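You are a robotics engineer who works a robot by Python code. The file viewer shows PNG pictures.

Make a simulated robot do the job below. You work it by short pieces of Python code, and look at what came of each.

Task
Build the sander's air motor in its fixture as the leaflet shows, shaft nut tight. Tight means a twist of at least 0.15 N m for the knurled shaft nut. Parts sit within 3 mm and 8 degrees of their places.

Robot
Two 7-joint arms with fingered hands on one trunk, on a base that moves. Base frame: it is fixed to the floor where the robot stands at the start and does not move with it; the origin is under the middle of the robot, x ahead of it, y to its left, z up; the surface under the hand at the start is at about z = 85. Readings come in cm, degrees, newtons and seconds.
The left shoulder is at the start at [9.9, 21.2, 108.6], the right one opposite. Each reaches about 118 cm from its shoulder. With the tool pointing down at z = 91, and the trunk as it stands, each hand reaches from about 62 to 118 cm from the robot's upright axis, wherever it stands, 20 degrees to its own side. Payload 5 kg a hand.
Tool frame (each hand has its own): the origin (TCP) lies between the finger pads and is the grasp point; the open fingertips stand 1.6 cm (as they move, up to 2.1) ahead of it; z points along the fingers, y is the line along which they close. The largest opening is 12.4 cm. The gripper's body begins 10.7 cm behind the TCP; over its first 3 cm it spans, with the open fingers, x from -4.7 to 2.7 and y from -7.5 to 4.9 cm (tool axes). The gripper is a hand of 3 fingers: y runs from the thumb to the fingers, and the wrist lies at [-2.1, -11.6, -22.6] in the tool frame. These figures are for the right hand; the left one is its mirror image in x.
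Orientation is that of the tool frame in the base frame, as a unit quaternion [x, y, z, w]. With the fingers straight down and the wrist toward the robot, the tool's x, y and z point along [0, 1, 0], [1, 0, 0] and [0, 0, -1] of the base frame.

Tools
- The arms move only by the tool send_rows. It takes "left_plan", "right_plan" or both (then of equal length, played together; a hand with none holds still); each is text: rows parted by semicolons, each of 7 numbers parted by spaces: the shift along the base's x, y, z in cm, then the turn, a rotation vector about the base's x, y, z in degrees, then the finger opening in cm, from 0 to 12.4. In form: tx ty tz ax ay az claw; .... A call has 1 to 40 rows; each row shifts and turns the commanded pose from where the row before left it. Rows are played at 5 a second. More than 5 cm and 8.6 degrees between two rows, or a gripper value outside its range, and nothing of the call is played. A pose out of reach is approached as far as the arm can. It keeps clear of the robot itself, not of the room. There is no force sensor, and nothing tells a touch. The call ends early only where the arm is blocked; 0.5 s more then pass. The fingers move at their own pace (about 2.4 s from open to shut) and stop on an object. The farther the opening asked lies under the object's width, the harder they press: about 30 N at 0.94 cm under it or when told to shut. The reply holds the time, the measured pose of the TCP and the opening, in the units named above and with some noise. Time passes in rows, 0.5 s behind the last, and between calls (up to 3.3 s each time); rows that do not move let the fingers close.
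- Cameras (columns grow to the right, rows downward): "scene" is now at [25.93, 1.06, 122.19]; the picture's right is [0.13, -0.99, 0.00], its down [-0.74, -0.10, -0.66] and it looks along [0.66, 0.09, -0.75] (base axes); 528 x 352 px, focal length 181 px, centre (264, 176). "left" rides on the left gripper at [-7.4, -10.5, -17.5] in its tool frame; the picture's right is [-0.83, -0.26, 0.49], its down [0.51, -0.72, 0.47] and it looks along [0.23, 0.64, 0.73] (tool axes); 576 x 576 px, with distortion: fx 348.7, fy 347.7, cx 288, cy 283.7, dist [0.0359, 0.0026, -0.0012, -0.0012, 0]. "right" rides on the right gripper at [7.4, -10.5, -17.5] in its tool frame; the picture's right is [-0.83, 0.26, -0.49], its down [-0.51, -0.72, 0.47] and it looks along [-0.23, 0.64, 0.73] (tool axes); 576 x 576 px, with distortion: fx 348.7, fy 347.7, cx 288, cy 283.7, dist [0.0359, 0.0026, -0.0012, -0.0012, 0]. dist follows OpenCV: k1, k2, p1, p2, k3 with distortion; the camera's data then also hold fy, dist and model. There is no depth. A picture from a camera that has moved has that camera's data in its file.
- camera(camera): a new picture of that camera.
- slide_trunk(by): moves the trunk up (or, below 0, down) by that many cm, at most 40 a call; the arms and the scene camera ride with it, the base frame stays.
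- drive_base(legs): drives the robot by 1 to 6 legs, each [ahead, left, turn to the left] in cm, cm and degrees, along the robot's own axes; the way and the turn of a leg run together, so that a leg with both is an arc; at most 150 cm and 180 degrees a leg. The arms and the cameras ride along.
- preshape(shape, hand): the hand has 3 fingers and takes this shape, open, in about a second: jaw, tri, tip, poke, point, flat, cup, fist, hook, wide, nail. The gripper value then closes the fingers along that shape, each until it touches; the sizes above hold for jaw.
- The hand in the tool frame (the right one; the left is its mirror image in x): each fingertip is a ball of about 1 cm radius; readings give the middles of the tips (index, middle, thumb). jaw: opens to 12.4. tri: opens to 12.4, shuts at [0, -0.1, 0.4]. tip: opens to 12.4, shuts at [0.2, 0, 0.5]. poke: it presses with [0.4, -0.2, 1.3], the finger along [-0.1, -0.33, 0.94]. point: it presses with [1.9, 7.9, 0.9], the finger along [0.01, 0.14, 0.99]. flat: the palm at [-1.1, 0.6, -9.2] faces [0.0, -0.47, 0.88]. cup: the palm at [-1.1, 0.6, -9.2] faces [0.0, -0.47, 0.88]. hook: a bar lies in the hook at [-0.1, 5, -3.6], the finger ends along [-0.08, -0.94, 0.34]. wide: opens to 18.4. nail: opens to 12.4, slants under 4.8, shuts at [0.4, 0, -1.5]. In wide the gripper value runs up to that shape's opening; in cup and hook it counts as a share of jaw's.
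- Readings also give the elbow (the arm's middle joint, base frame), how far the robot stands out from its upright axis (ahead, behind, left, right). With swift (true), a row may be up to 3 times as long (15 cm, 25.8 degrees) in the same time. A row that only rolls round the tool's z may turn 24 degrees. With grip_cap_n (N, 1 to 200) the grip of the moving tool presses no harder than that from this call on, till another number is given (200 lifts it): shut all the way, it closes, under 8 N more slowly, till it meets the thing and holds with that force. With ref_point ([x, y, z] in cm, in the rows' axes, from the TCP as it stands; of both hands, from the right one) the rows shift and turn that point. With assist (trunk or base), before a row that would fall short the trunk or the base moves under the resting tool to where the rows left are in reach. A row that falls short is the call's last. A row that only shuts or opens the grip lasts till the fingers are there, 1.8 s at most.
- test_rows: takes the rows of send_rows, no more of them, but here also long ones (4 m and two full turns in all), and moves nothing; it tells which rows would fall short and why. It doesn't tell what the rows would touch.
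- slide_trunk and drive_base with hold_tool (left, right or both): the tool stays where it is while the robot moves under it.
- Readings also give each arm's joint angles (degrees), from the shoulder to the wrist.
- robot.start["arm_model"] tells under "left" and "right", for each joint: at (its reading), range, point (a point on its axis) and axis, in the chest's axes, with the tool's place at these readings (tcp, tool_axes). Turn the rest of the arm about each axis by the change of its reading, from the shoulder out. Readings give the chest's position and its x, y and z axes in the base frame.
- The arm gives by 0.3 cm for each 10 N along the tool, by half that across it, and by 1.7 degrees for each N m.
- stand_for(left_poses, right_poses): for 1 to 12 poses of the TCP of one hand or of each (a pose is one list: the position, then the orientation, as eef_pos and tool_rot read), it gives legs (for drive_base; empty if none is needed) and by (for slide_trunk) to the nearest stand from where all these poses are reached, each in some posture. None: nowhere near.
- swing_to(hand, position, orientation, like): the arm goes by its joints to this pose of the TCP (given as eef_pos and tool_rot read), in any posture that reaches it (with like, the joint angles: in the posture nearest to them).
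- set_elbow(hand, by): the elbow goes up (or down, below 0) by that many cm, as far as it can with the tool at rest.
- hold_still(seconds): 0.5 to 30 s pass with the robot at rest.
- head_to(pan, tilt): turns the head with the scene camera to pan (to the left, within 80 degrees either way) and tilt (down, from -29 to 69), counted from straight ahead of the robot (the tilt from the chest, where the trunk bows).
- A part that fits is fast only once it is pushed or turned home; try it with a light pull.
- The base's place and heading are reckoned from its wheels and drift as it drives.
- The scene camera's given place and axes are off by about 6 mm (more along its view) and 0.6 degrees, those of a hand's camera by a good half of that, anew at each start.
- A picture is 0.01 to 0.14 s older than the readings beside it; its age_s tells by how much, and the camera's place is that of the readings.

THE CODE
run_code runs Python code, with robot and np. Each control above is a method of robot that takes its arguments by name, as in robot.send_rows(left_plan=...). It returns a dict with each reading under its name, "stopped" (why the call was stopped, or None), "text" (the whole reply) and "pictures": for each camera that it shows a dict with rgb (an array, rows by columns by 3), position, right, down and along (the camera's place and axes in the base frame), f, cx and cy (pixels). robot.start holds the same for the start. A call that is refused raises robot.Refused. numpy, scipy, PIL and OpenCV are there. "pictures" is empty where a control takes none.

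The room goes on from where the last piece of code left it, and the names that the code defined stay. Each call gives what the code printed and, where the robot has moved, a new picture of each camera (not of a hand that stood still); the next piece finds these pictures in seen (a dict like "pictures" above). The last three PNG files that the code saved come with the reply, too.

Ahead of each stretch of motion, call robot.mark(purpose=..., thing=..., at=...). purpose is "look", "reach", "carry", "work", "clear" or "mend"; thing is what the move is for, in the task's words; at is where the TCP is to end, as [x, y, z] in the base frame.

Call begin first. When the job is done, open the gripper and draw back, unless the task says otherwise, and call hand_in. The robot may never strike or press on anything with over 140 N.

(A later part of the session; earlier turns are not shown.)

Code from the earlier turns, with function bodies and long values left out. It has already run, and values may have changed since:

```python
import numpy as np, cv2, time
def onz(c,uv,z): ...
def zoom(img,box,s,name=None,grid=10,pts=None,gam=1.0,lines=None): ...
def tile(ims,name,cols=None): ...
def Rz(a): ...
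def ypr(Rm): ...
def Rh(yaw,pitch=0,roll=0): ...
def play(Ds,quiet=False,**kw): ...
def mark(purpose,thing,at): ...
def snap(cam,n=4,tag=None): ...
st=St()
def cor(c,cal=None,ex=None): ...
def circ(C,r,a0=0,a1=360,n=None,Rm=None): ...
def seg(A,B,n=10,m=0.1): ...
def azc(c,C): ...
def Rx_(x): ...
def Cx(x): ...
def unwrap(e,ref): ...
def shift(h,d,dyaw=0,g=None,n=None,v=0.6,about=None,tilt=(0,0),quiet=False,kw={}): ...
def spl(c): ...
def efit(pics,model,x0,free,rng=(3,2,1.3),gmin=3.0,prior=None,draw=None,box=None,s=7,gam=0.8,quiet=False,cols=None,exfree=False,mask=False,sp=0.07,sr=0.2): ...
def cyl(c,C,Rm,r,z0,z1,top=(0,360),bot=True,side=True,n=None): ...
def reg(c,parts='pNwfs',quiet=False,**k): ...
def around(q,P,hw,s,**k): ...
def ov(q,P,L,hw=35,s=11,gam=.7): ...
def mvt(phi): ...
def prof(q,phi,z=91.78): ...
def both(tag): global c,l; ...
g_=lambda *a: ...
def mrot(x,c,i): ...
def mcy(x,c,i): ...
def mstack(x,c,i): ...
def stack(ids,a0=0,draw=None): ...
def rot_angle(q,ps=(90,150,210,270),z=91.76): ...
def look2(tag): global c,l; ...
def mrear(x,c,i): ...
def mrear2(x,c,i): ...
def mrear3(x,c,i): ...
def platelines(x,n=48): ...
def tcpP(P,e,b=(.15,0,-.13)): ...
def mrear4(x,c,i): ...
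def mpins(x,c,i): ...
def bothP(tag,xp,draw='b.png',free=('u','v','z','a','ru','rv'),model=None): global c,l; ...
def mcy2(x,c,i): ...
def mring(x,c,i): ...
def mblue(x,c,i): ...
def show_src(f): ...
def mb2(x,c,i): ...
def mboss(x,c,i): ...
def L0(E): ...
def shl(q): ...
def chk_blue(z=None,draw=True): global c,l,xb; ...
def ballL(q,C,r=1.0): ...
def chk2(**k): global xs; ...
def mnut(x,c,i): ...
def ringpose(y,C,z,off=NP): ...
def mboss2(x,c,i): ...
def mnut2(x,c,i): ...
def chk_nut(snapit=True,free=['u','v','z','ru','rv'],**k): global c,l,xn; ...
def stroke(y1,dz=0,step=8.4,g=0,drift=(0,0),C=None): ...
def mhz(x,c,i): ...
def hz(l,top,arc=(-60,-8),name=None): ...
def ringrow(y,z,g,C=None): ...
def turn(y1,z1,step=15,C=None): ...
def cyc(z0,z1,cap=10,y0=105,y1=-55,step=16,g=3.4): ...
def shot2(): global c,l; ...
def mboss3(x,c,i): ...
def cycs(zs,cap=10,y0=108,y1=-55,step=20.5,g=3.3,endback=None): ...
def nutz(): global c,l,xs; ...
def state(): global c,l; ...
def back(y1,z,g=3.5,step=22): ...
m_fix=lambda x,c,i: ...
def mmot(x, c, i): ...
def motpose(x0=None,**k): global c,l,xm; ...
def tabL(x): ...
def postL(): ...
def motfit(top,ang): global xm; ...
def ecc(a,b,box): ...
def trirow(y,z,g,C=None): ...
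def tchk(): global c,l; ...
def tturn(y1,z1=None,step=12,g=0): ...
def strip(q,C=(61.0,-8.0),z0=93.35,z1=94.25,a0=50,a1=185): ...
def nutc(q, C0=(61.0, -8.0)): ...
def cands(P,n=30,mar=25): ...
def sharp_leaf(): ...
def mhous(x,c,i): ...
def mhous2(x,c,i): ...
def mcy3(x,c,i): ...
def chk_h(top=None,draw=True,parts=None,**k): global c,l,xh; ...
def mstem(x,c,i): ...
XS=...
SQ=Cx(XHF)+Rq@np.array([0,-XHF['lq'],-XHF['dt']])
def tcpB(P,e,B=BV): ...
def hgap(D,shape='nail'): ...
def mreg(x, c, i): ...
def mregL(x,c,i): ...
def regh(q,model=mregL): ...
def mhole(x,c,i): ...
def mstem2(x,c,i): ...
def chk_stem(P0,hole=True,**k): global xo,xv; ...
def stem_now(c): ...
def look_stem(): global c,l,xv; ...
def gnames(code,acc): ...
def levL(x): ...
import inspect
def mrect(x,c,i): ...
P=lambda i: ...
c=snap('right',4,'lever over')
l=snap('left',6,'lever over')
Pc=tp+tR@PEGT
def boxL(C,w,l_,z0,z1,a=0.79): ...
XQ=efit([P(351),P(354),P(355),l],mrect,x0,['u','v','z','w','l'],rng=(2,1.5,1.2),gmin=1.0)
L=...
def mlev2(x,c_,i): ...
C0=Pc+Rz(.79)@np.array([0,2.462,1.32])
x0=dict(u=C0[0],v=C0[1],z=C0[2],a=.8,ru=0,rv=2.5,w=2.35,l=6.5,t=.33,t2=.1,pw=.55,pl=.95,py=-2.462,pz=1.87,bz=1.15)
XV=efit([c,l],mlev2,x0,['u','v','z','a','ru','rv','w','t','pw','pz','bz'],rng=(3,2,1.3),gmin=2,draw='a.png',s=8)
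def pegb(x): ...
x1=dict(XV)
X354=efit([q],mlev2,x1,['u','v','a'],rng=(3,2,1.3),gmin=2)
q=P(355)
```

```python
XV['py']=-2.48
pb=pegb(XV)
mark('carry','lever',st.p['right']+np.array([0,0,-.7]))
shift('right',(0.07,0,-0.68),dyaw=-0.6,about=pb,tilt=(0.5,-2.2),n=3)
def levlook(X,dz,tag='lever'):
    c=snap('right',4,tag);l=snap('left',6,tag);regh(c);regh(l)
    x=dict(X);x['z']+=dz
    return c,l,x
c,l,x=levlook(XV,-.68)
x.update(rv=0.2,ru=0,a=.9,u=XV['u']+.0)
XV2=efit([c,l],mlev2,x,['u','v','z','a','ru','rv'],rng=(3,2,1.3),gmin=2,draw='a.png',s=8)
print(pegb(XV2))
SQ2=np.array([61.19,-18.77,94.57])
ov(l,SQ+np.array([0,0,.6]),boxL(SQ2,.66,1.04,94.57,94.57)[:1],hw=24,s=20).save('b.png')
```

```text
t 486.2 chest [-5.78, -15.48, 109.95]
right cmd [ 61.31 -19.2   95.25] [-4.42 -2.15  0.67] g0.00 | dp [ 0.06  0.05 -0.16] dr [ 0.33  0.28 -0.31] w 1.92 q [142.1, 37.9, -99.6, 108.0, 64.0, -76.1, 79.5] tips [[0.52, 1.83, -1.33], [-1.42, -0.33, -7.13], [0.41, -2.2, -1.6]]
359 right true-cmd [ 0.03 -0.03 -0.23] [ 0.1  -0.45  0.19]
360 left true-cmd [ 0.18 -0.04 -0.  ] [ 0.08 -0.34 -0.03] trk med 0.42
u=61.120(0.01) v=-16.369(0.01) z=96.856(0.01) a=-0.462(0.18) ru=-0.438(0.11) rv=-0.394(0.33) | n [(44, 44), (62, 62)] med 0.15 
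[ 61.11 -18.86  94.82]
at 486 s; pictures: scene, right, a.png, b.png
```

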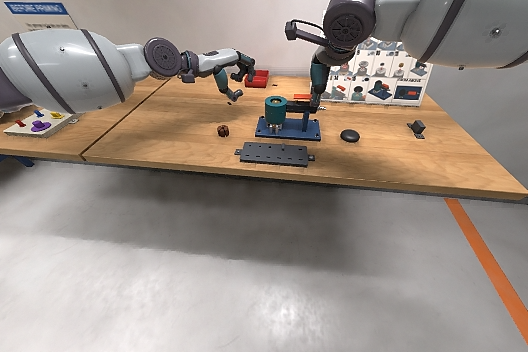

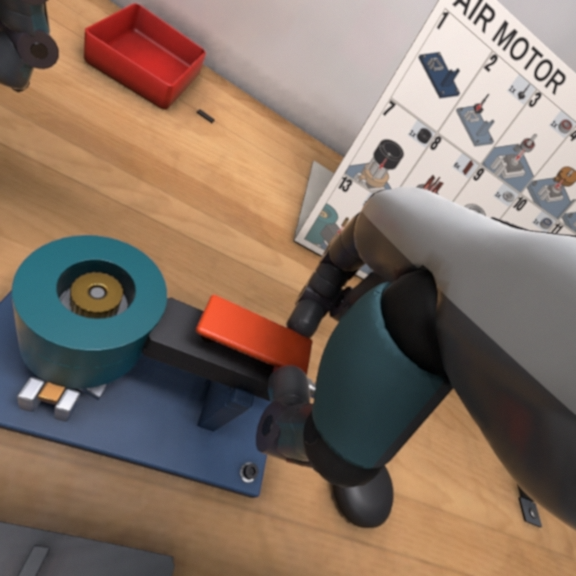

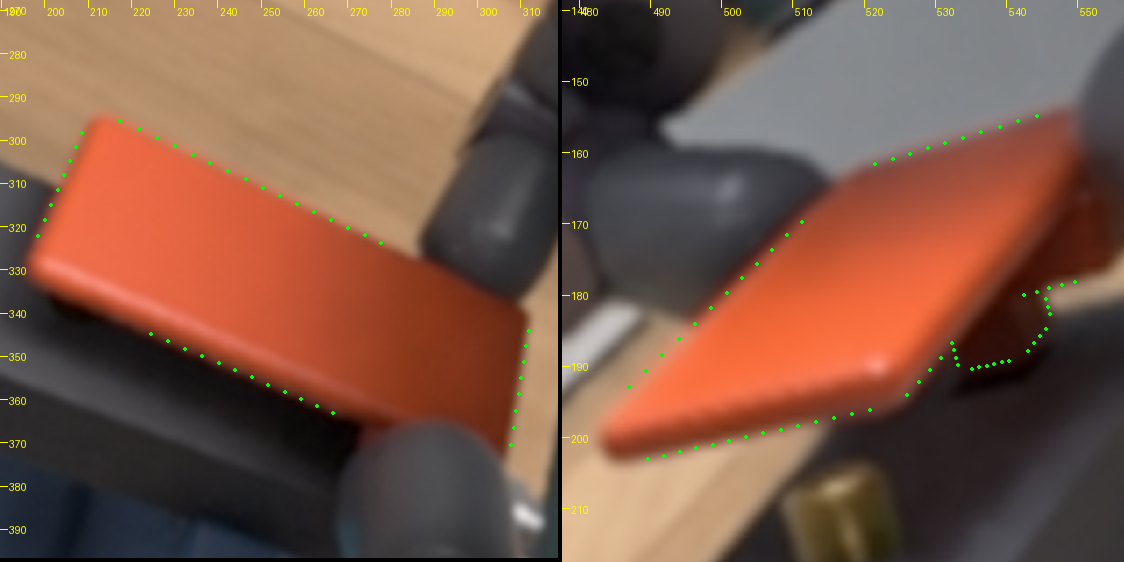

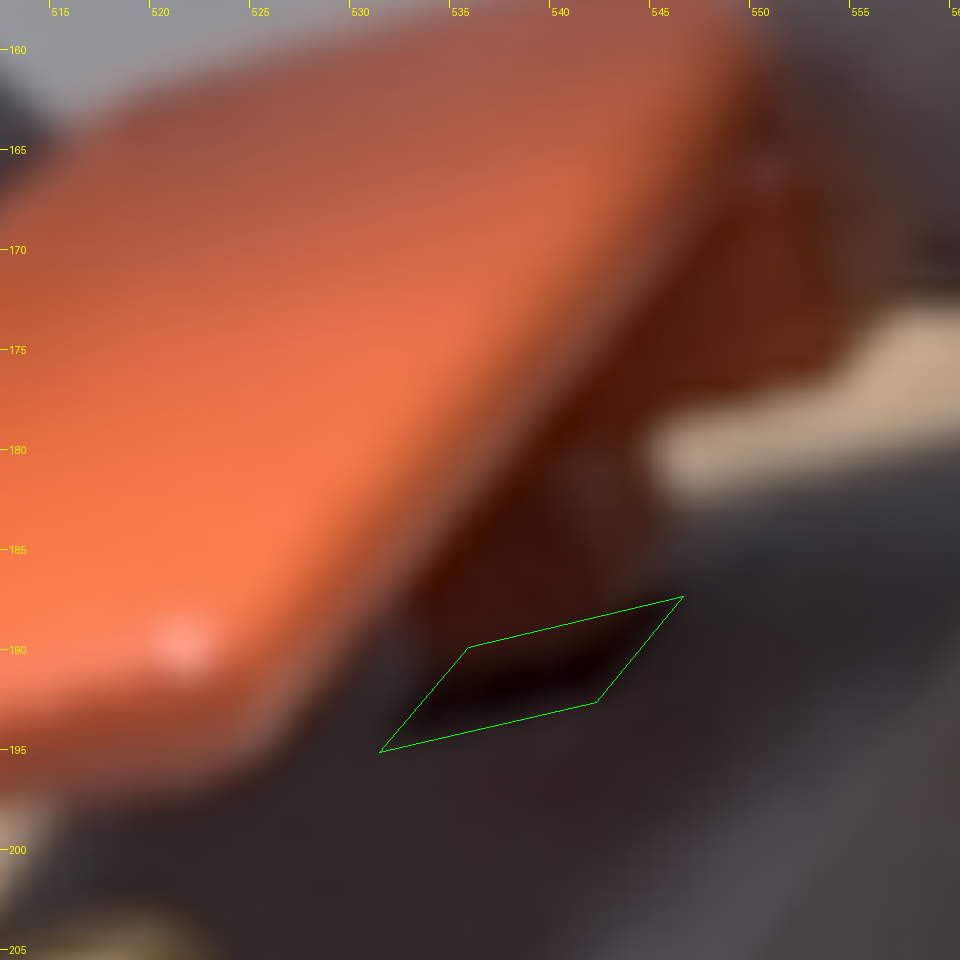

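```python
pb=pegb(XV2)
Rn=Rz(0.9);p0=st.p['right'].copy();p1=p0+np.array([0.09,0.08,-0.08])+(Rn-np.eye(3))@(p0-pb)
e1=unwrap(ypr(Rn@Rh(*st.e['right'])),st.e['right'][0])
D=np.array([np.r_[p0,st.e['right'],0],np.r_[p1,e1,0],np.r_[p1+[0,0,-.12],e1,0],np.r_[p1+[0,0,-.28],e1,0],np.r_[p1+[0,0,-.44],e1,0]])
mark('carry','lever',D[-1,:3])
play({'right':D})
c,l,x=levlook(XV2,-.52)
x['u']+=.06;x['v']+=.08;x['a']+=.9
def mlev3(x,c_,i): 
    o=mlev2(x,c_,i);return o if i==0 else o[:4]+o[8:]
XV3=efit([c,l],mlev3,x,['u','v','z','a','ru','rv'],rng=(3,2,1.3),gmin=2,draw='a.png',s=8)
print(pegb(XV3))
ov(l,SQ+np.array([0,0,.6]),boxL(SQ2,.66,1.04,94.57,94.57)[:1],hw=24,s=20,gam=.5).save('b.png')
```

```text
t 487.5 chest [-5.79, -15.46, 109.95]
right cmd [ 61.41 -19.11  94.73] [-3.52 -2.15  0.67] g0.00 | dp [-0.08  0.14 -0.17] dr [ 0.21  0.22 -0.06] w 1.91 q [141.5, 38.1, -99.6, 108.0, 63.6, -75.3, 78.7] tips [[0.51, 1.74, -1.35], [-1.42, -0.33, -7.13], [0.41, -2.2, -1.6]]
361 right true-cmd [-0.11 -0.04 -0.11] [-0.19  0.16 -0.19]
362 left true-cmd [ 0.17 -0.01  0.  ] [ 0.06 -0.39 -0.03] trk med 0.49
u=61.194(0.01) v=-16.326(0.01) z=96.322(0.01) a=0.095(0.29) ru=0.706(0.18) rv=-1.685(0.54) | n [(44, 44), (37, 45)] med 0.2 
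[ 61.26 -18.78  94.24]
at 487 s; pictures: scene, right, a.png, b.png
```

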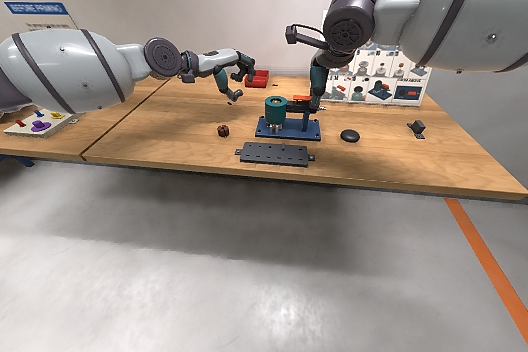

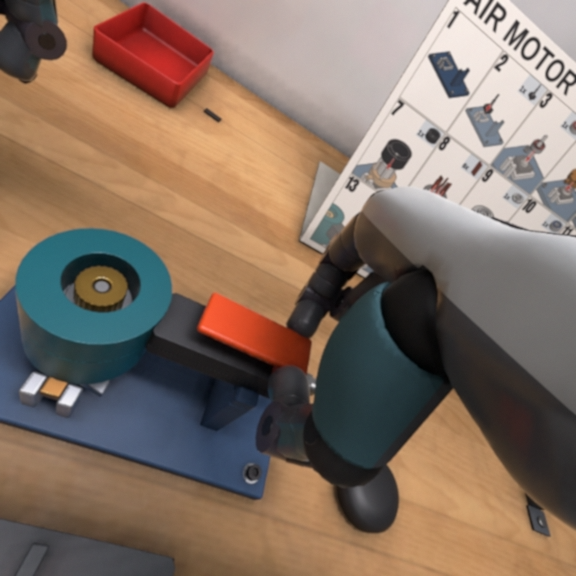

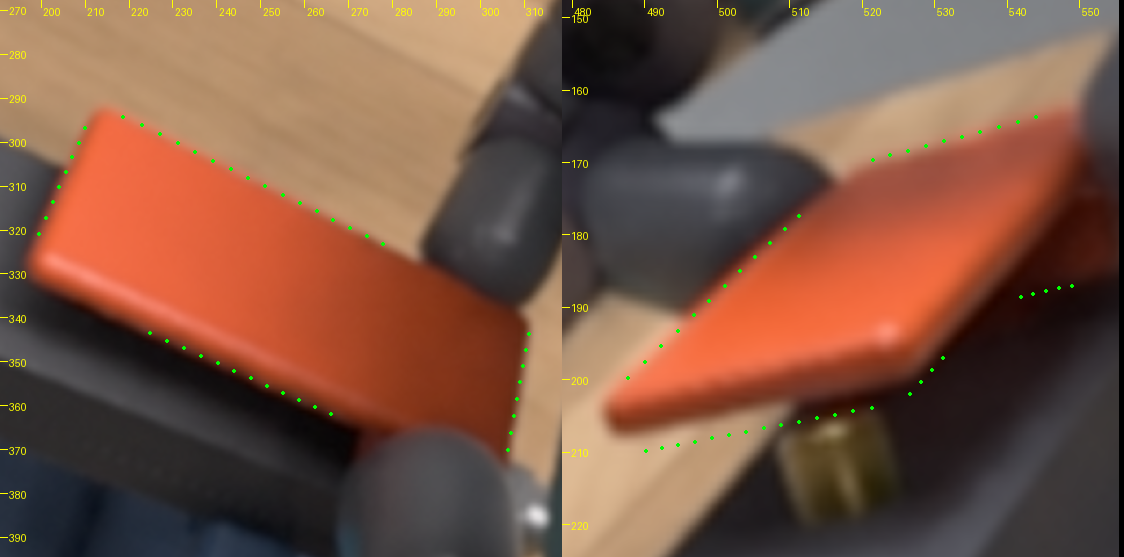

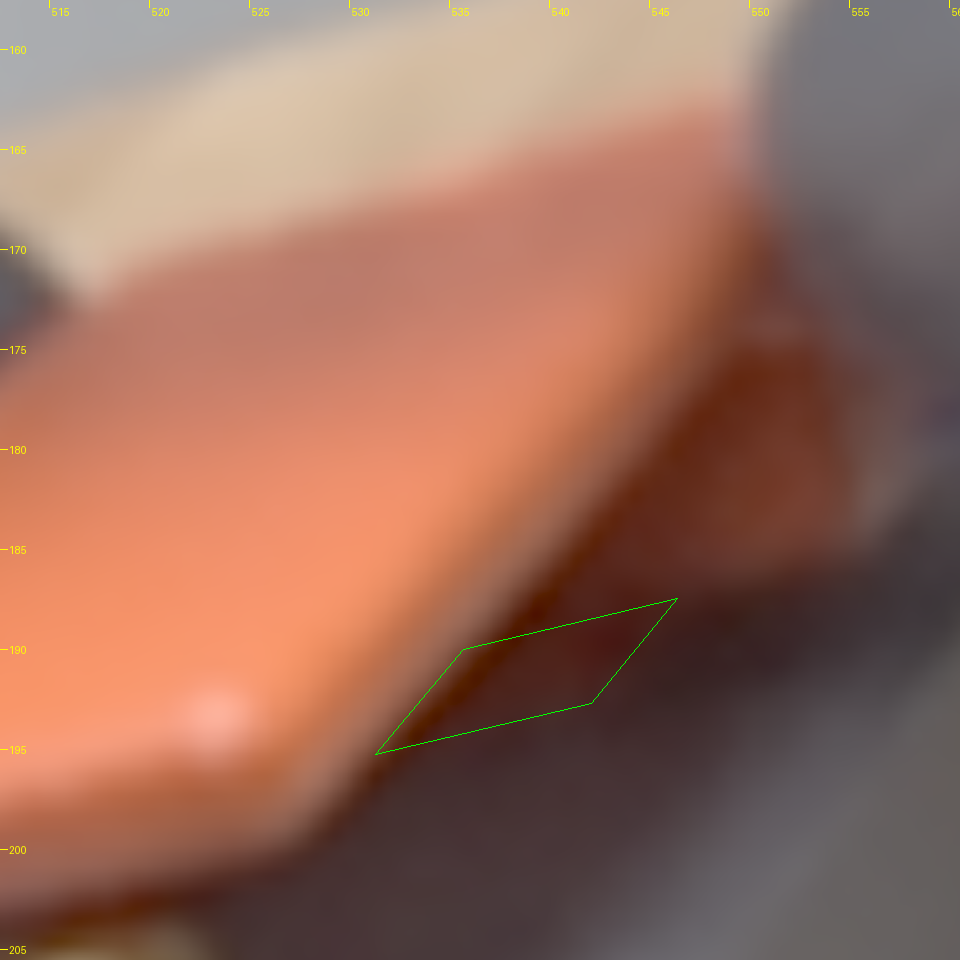

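```python
mark('carry','lever',st.p['right']+np.array([0,0,-.4]))
shift('right',(0.02,0,-0.4),n=3)
c,l,x=levlook(XV3,-.35)
x['ru']=2.5;x['z']+=.1
def mlev4(x,c_,i): 
    o=mlev2(x,c_,i);return o if i==0 else o[:3]
XV4=efit([c,l],mlev4,x,['u','v','z','a','ru','rv'],rng=(3,2,1.3),gmin=2,draw='a.png',s=8)
print(pegb(XV4))
ov(l,SQ+np.array([0,1.5,.6]),boxL(SQ2,.66,1.04,94.57,94.57)[:1],hw=40,s=13,gam=.55).save('b.png')
```

```text
t 488.3 chest [-5.81, -15.45, 109.95]
right cmd [ 61.43 -19.11  94.33] [-3.52 -2.15  0.67] g0.00 | dp [-0.05  0.03 -0.2 ] dr [ 0.21  0.22 -0.06] w 1.92 q [141.2, 38.1, -99.7, 108.1, 63.2, -75.2, 79.0] tips [[0.51, 1.74, -1.35], [-1.42, -0.33, -7.13], [0.41, -2.2, -1.6]]
363 right true-cmd [-0.13 -0.01 -0.09] [-0.18  0.11 -0.09]
364 left true-cmd [0.16 0.   0.01] [ 0.1  -0.38 -0.04] trk med 0.48
u=61.135(0.01) v=-16.282(0.01) z=96.029(0.01) a=0.773(0.28) ru=1.181(0.13) rv=-1.111(0.50) | n [(43, 44), (33, 36)] med 0.13 
[ 61.21 -18.72  93.93]
at 488 s; pictures: scene, right, a.png, b.png
```

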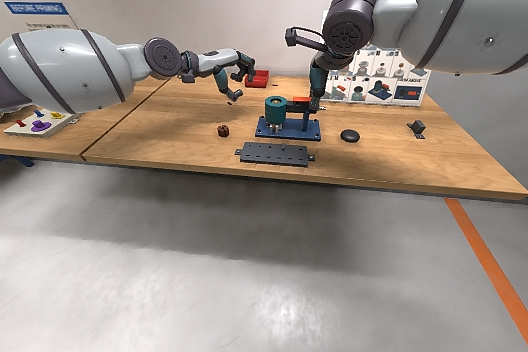

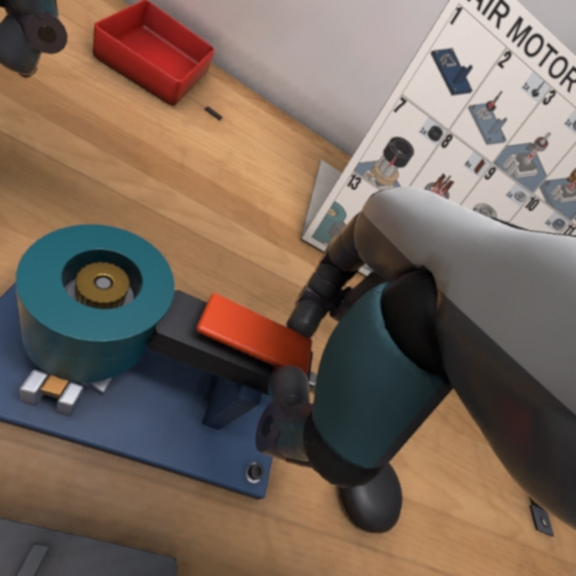

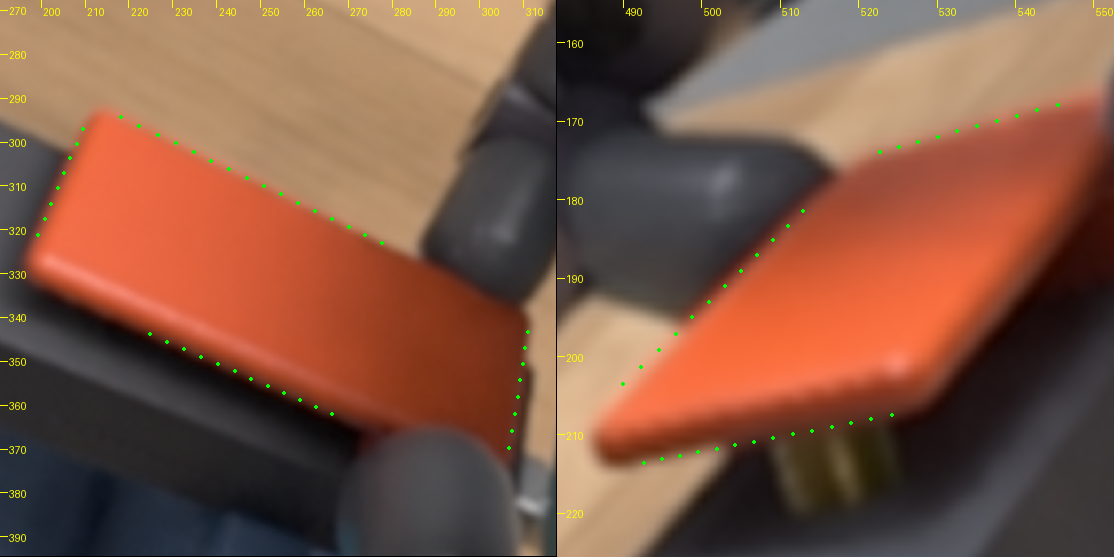

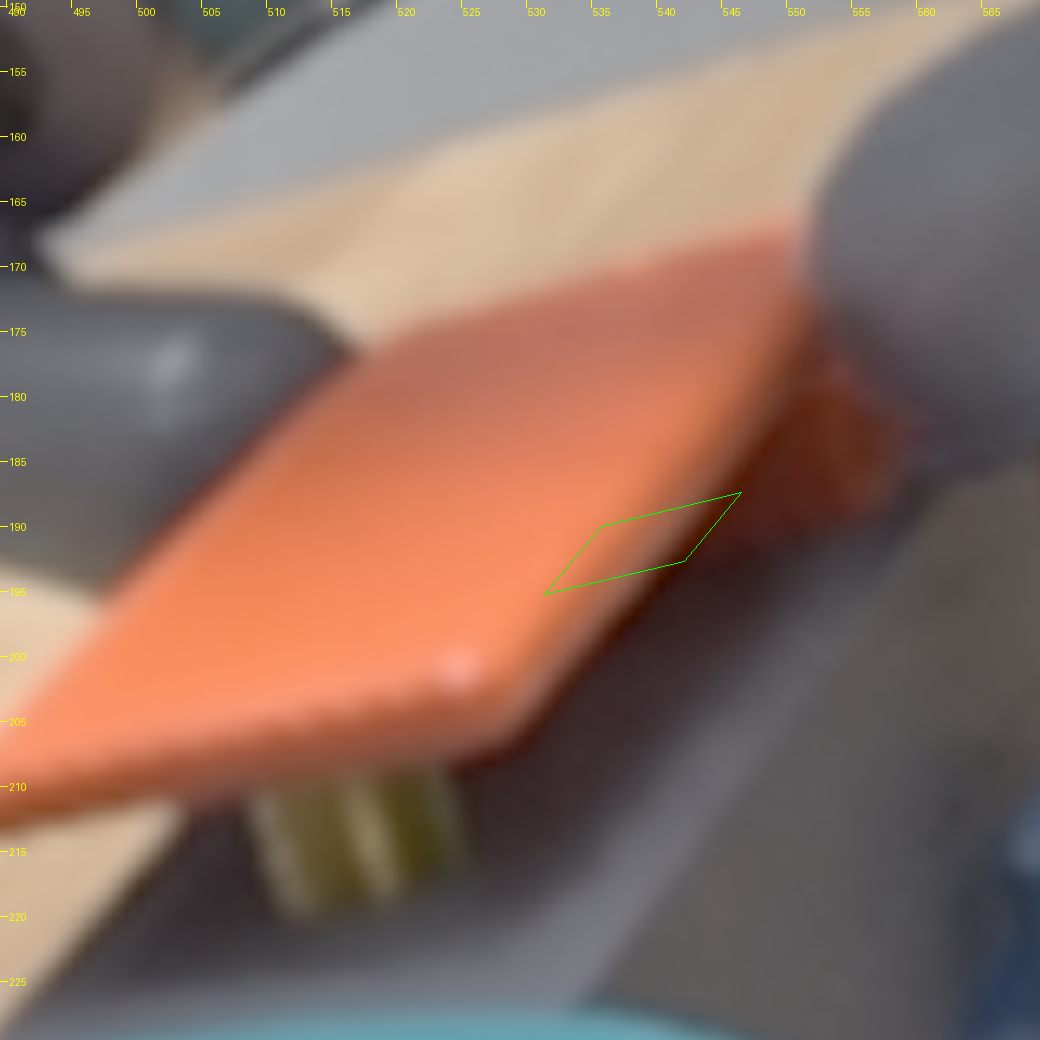

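```python
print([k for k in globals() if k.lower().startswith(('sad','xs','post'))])
q=P(354);L=[np.array([[61.1,v,86.08],[61.1,v,92]]) for v in (-16,-17,-18,-19)]+[np.array([[59.0,-14,86.08],[59.0,-20,86.08]])]
qs=[t for t in cands([61.1,-17.5,90],400) if t[1] in (17,270,171,63,61,86,249,88,73)]
print(qs)
ims=[ov(P(i),[61.1,-17.5,89],L,hw=70,s=4,gam=.6) for i in (171,270,354,73)]
tile(ims,'a.png',2)
```

```text
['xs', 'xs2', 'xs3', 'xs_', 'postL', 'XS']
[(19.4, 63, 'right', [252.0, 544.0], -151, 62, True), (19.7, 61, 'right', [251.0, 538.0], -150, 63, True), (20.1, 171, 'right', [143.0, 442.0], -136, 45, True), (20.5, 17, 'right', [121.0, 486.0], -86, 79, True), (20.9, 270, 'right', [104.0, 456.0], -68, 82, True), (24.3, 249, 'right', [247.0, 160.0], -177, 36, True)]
at 488 s; pictures: a.png
```

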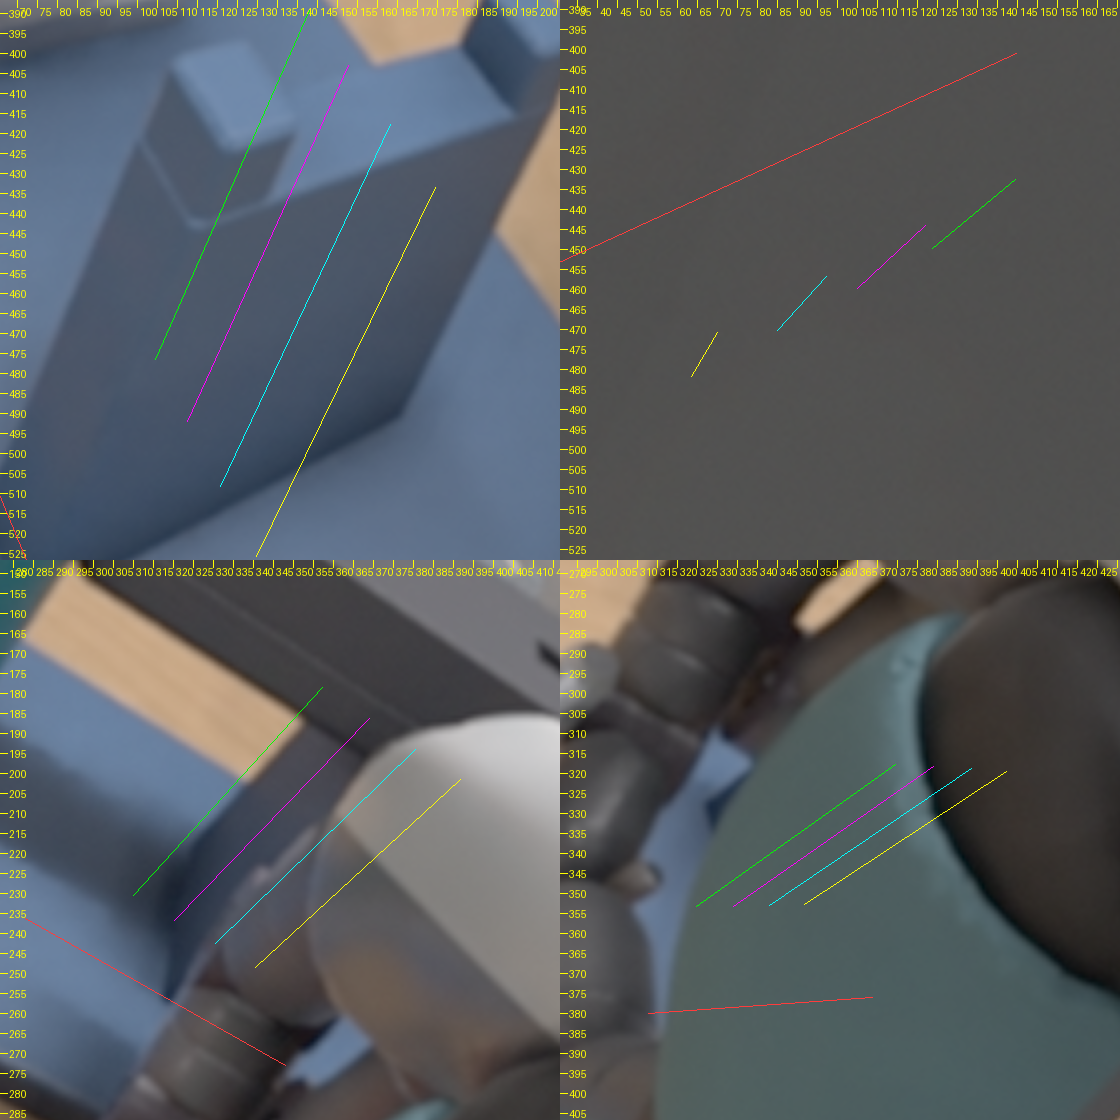

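```python
print(XS, postL if not callable(postL) else '')
cc=cor(P(171))
print(onz(cc,(163,491),86.08), onz(cc,(100,524),86.08))
cc=cor(P(357))
print(onz(cc,(195,422),86.08), onz(cc,(211,427),86.08))
cc=cor(P(354))
print(onz(cc,(315,258),86.08))
```

```text
{'u': np.float64(49.597959189462806), 'v': np.float64(-7.50671736429112), 'z': np.float64(87.67099626818522), 'r': np.float64(0.3580982139613347), 'a': 0, 'ru': np.float64(1.073760037636728), 'rv': np.float64(-8.493776948387104), 'hu': np.float64(49.75976036899871), 'hv': np.float64(-7.486310187906882), 'rh': np.float64(0.4139908709671393), 'az': [np.float64(164.9018717791168), np.float64(-154.31632730819896), np.float64(153.61596750555054), np.float64(-152.36487784518192)]} 
[ 63.38 -18.21  86.08] [ 60.01 -18.23  86.08]
[ 58.87 -17.07  86.08] [ 58.92 -18.36  86.08]
[ 58.64 -16.92  86.08]
at 488 s; pictures: none, as the robot has not moved
```

```python
mark('work','lever',st.p['right']+np.array([0,0,-.45]))
shift('right',(0.0,0,-0.45),n=3)
c,l,x=levlook(XV4,-.1)
XV5=efit([c,l],mlev4,x,['u','v','z','a','ru','rv'],rng=(3,2,1.3),gmin=2,draw='a.png',s=8)
print(pegb(XV5))
ov(l,SQ+np.array([0,1.5,.6]),[],hw=40,s=13,gam=.55).save('b.png')
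```

```text
t 489.3 chest [-5.85, -15.46, 109.96]
right cmd [ 61.43 -19.11  93.88] [-3.52 -2.15  0.67] g0.00 | dp [-0.11  0.14  0.14] dr [ 0.25 -0.04 -0.23] w 2.0 q [141.0, 38.1, -99.6, 108.2, 62.9, -75.1, 79.0] tips [[0.47, 1.8, -1.55], [-1.42, -0.33, -7.13], [0.24, -2.25, -1.72]]
365 right true-cmd [-0.13 -0.    0.24] [-0.03 -0.08 -0.17]
366 left true-cmd [0.12 0.   0.  ] [ 0.06 -0.54 -0.03] trk med 0.40
u=61.109(0.01) v=-16.254(0.01) z=96.032(0.01) a=0.747(0.28) ru=1.132(0.13) rv=-1.091(0.48) | n [(43, 44), (33, 36)] med 0.14 
[ 61.18 -18.69  93.93]
at 489 s; pictures: scene, a.png, b.png
```

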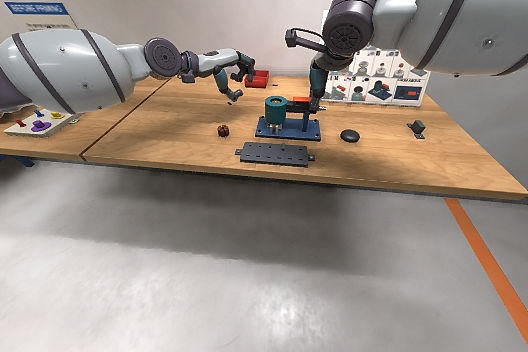

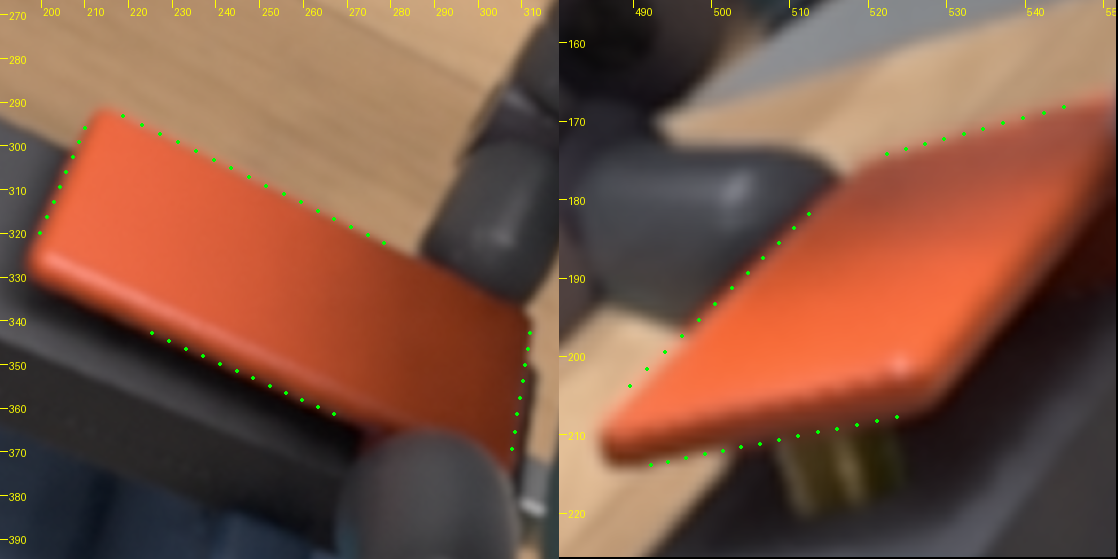

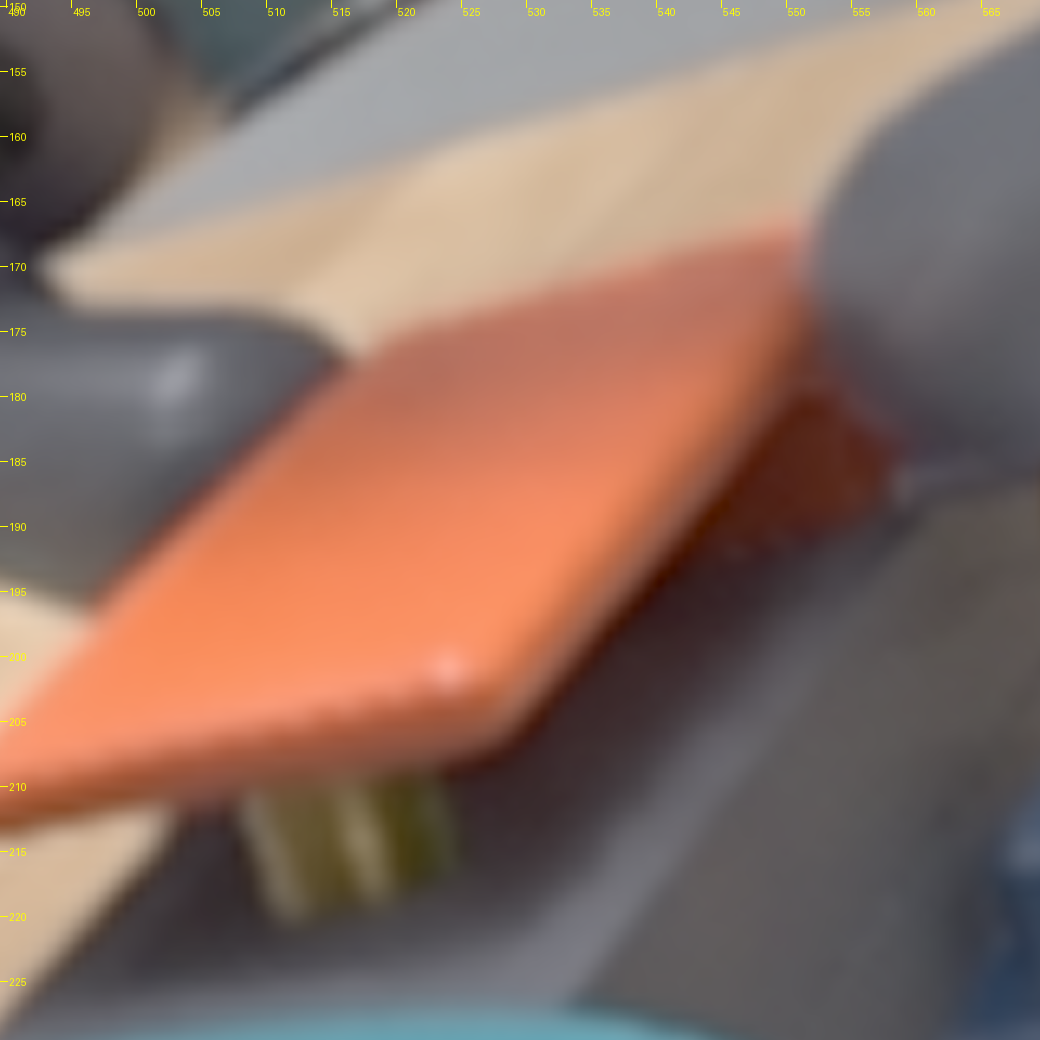

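```python
lPush=l
mark('work','lever',st.p['right']+np.array([0,0,.65]))
shift('right',(0.0,0,0.65),n=3)
c,l,x=levlook(XV5,.1)
XV6=efit([c,l],mlev4,x,['u','v','z','a','ru','rv'],rng=(3,2,1.3),gmin=2)
print(pegb(XV6))
tile([zoom(q,(480,150,576,246),6,grid=5,gam=.55) for q in (lPush,l)],'b.png',2)
```

```text
t 490.2 chest [-6.01, -15.42, 110.52]
right cmd [ 61.43 -19.11  94.53] [-3.52 -2.15  0.67] g0.00 | dp [-0.06  0.07 -0.34] dr [ 0.22  0.22 -0.13] w 1.9 q [140.5, 38.1, -99.9, 108.1, 62.8, -74.9, 79.0] tips [[0.49, 1.74, -1.48], [-1.42, -0.33, -7.13], [0.3, -2.22, -1.56]]
367 right true-cmd [-0.09 -0.04 -0.36] [ 0.21 -0.13  0.03]
368 left true-cmd [ 0.18  0.03 -0.09] [ 0.15 -0.56 -0.  ] trk med 0.42
u=61.100(0.01) v=-16.238(0.01) z=96.041(0.01) a=0.872(0.29) ru=1.321(0.13) rv=-0.410(0.52) | n [(44, 44), (34, 36)] med 0.16 
[ 61.15 -18.67  93.93]
at 490 s; pictures: scene, b.png
```

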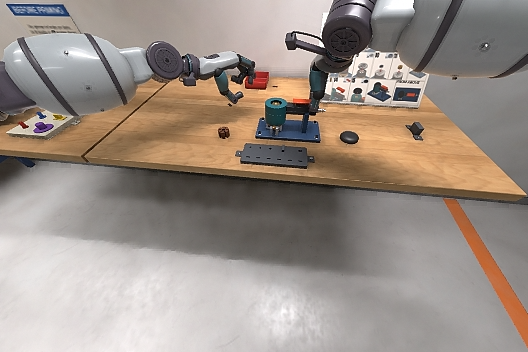

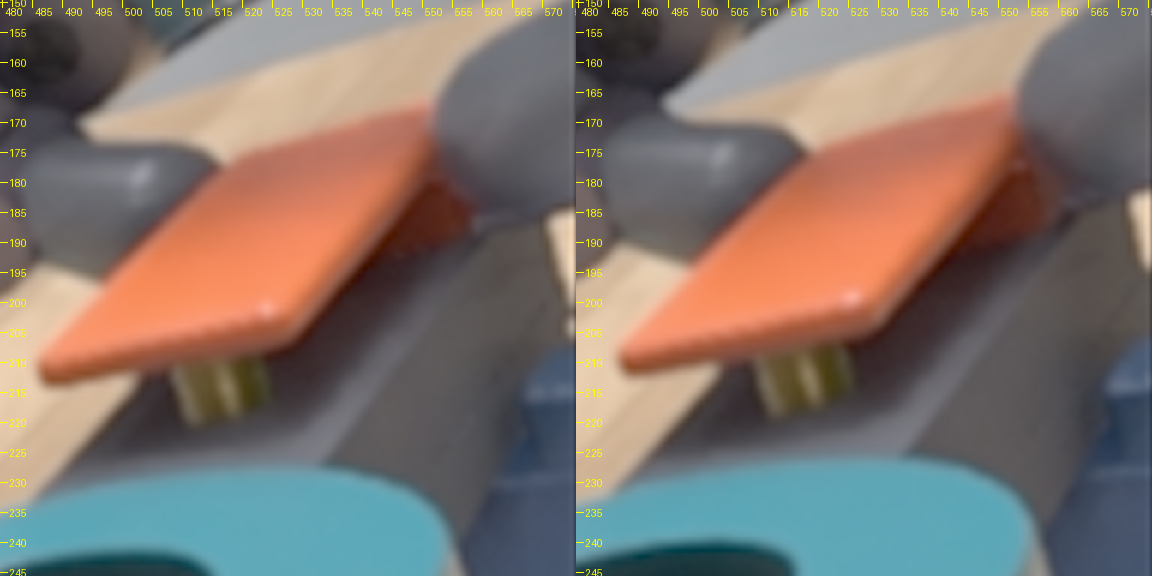

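```python
CP=np.array([58.5,-32.3,86.3])
cs=cands(CP,400,mar=35)
seenp=set();sel=[]
for t in cs:
    key=(t[2],round(t[4]/12),round(t[5]/6),round(t[0]/4))
    if key in seenp: continue
    seenp.add(key);sel.append(t)
for t in sel: print(t)
ims=[around(P(t[1]),CP,int(min(80,1700/t[0])),280/(2*int(min(80,1700/t[0]))),gam=.5).resize((280,280)) for t in sel[:20]]
tile(ims,'a.png',5)
```

```text
(33.7, 365, 'right', [374.0, 491.0], 110, 48, True)
(34.1, 361, 'right', [370.0, 491.0], 110, 49, True)
(34.4, 50, 'left', [428.0, 94.0], 107, 42, True)
(35.5, 192, 'left', [487.0, 122.0], 113, 38, True)
(36.2, 188, 'left', [480.0, 118.0], 114, 37, True)
(36.8, 46, 'left', [424.0, 123.0], 106, 45, True)
(39.8, 44, 'left', [445.0, 170.0], 110, 44, False)
(41.2, 2, 'right', [219.0, 473.0], 91, 70, True)
(41.9, 98, 'left', [303.0, 178.0], 102, 35, True)
(42.0, 335, 'right', [452.0, 534.0], 103, 36, True)
(42.1, 311, 'right', [467.0, 530.0], 103, 38, True)
(42.3, 214, 'left', [288.0, 188.0], 92, 35, True)
(42.4, 313, 'right', [466.0, 514.0], 102, 38, True)
(42.6, 137, 'right', [404.0, 477.0], 101, 31, True)
(42.9, 39, 'left', [293.0, 149.0], 68, 31, False)
(44.2, 325, 'right', [433.0, 538.0], 103, 42, True)
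(44.9, 119, 'right', [413.0, 523.0], 103, 31, True)
(49.1, 0, 'right', [192.0, 450.0], 134, 73, True)
at 490 s; pictures: a.png
```

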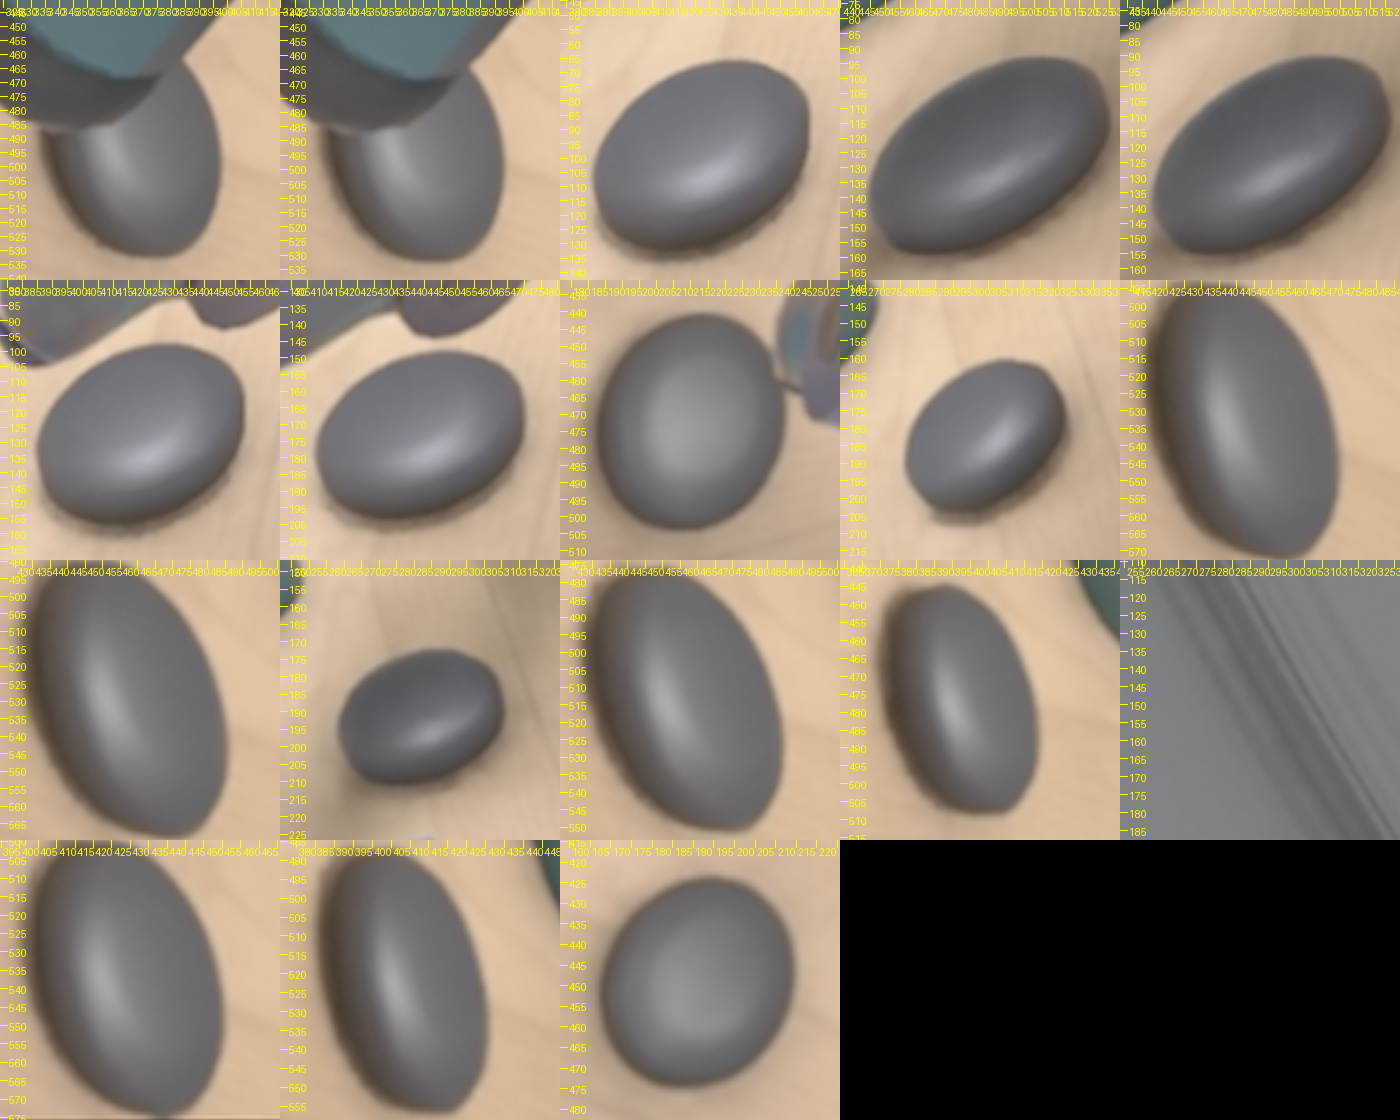

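```python
s_=seg(np.array([0,0,0.]),np.array([1,0,0.]),3,.1);print(type(s_),s_)
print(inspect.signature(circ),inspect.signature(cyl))
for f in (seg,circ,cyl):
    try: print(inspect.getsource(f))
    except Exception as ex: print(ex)
o=circ(np.zeros(3),1.0,0,90,3) if True else None
print(o)
ims=[around(P(i),CP,hw,560/(2*hw),gam=.55) for i,hw in ((137,40),(192,48),(50,48),(214,35))]
tile([im.resize((560,560)) for im in ims],'a.png',2)
```

```text
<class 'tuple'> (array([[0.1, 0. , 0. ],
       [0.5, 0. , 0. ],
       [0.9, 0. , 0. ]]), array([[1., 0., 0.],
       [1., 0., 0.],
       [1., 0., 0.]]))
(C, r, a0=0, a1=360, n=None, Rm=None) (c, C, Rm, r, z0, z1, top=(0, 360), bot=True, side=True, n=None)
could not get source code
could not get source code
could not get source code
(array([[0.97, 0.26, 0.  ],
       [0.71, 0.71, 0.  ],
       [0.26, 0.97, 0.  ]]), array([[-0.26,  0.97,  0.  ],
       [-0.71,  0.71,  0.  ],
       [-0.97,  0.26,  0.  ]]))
at 490 s; pictures: a.png
```

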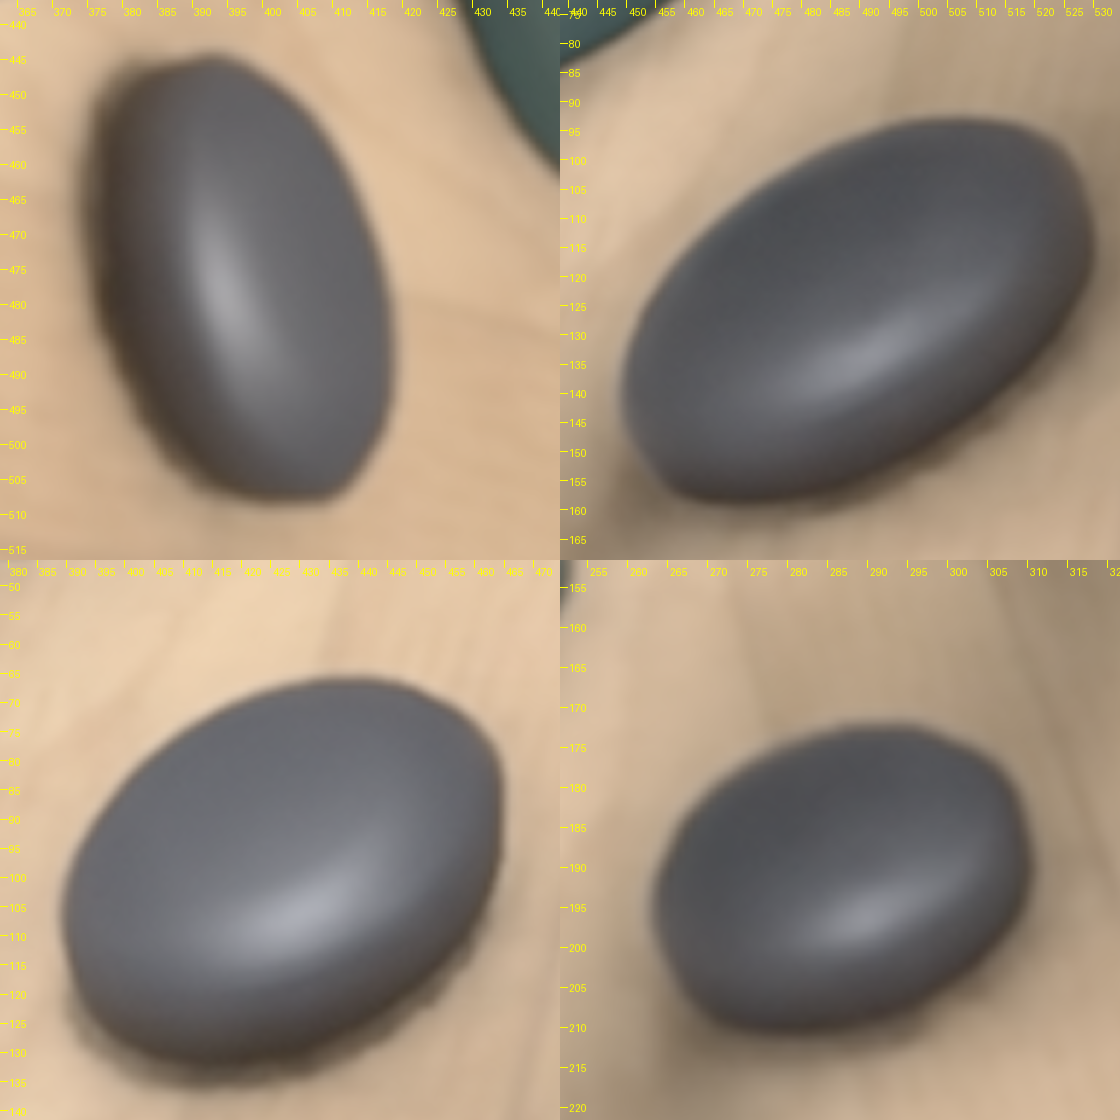

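```python
def mcap(x,c_,i,n=48):
    C=Cx(x);Rm=Rx_(x);cam=np.array(c_['position']);r=x['r']
    def sup(nn):
        m=Rm.T@nn;rho=np.hypot(m[0],m[1])+1e-9
        if m[2]<0: q=np.array([r*m[0]/rho,r*m[1]/rho,0])
        else:
            rf=x.get('rf',0);a=r-rf;b=x['h2'];den=np.sqrt((a*rho)**2+(b*m[2])**2)
            rr=rf+a*a*rho/den;q=np.array([rr*m[0]/rho,rr*m[1]/rho,x['h1']+b*b*m[2]/den])
        return C+Rm@q
    d0=C+np.array([0,0,.6])-cam;d0/=np.linalg.norm(d0);e1=np.cross(d0,[0,0,1.]);e1/=np.linalg.norm(e1);e2=np.cross(e1,d0)
    Ps=[];Ts=[]
    for th in (np.arange(n)+.5)*2*np.pi/n:
        nn=np.cos(th)*e1+np.sin(th)*e2
        for k in range(3):
            Pq=sup(nn);d=Pq-cam;d/=np.linalg.norm(d);nn=nn-(nn@d)*d;nn/=np.linalg.norm(nn)
        Ps.append(Pq);Ts.append(np.cross(nn,d))
    return [(np.array(Ps),np.array(Ts))]
ids=(2,46,50,98,137,192,214,313,365)
x0=dict(u=58.5,v=-32.3,z=85.6,r=2.9,h1=.5,h2=1.0,rf=0,a=0,ru=0,rv=0)
for i in ids: print(i,P(i)['ex'].round(3))
XC=efit([P(i) for i in ids],mcap,x0,['u','v','z','r','h1','h2'],rng=(8,5,3,2),gmin=3,draw='a.png',s=3,cols=3,mask=True)
```

```text
2 [-0.05  0.02 -0.1   0.03 -0.14 -0.04]
46 [-0.1   0.03  0.15  0.   -0.08 -0.14]
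50 [-0.08  0.01  0.08 -0.1  -0.15 -0.03]
98 [-0.03  0.09  0.1  -0.1  -0.19  0.05]
137 [ 0.14 -0.03 -0.12  0.17 -0.04 -0.04]
192 [-0.17 -0.02  0.14 -0.1  -0.05 -0.05]
214 [ 0.1   0.04  0.04 -0.01 -0.03 -0.01]
313 [ 0.11  0.15  0.08 -0.03  0.05  0.16]
365 [ 0.02  0.07 -0.07 -0.38 -0.06  0.07]
u=58.736(0.01) v=-32.420(0.02) z=84.749(0.02) r=2.875(0.01) h1=1.174(0.04) h2=1.326(0.07) | n [(28, 48), (48, 48), (48, 48), (48, 48), (40, 48), (46, 48), (48, 48), (48, 48), (27, 48)] med 0.29
at 490 s; pictures: a.png
```

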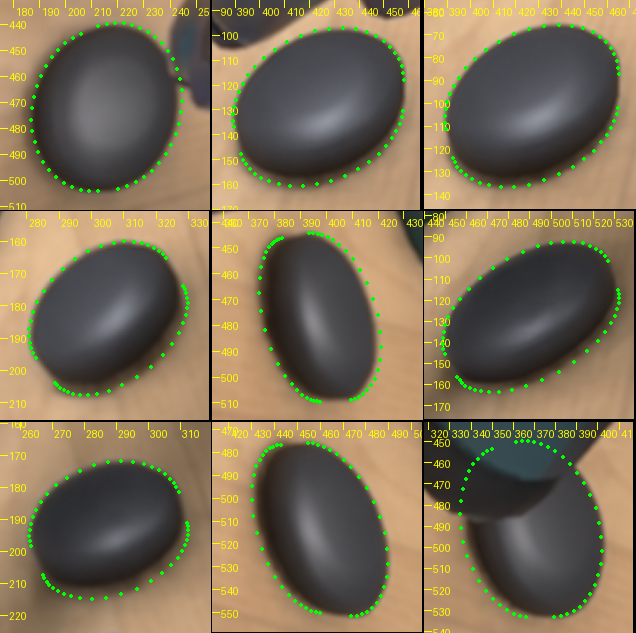

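```python
def darkpic(q,top=85.):
    o={k:v for k,v in q.items() if k in('rgb','position','right','down','along','f','fx','fy','cx','cy','dist','model','cam','id','ex','cp','ce','tp','tR','eef','tag')}
    o=dict(q)
    for k in list(o):
        if k.startswith('_') or k in('g','gray','lab','cache'): o.pop(k)
    o['rgb']=(np.clip(q['rgb'],0,top)*(255/top)).astype(np.float32)
    return o
print(P(365).keys())
dp=[darkpic(P(i),100) for i in ids]
x0=dict(u=58.7,v=-32.3,z=85.3,r=2.85,h1=.7,h2=1.2,rf=0,a=0,ru=0,rv=0)
XC=efit(dp,mcap,x0,['u','v','z','r','h1','h2'],rng=(5,3,2,1.5),gmin=3,draw='a.png',s=5,cols=3,mask=True)
```

```text
dict_keys(['position', 'right', 'down', 'along', 'f', 'cx', 'cy', 'fy', 'dist', 'model', 'age_s', 'rgb', 'cam', 'W', 'tag', 't', 'tp', 'tR', 'cp', 'ce', 'tips', 'q', 'id', 'ex', 'spl'])
u=58.736(0.01) v=-32.425(0.02) z=84.745(0.02) r=2.879(0.01) h1=1.158(0.04) h2=1.358(0.07) | n [(28, 48), (45, 48), (46, 48), (47, 48), (31, 48), (43, 48), (45, 48), (48, 48), (23, 48)] med 0.24
at 490 s; pictures: a.png
```

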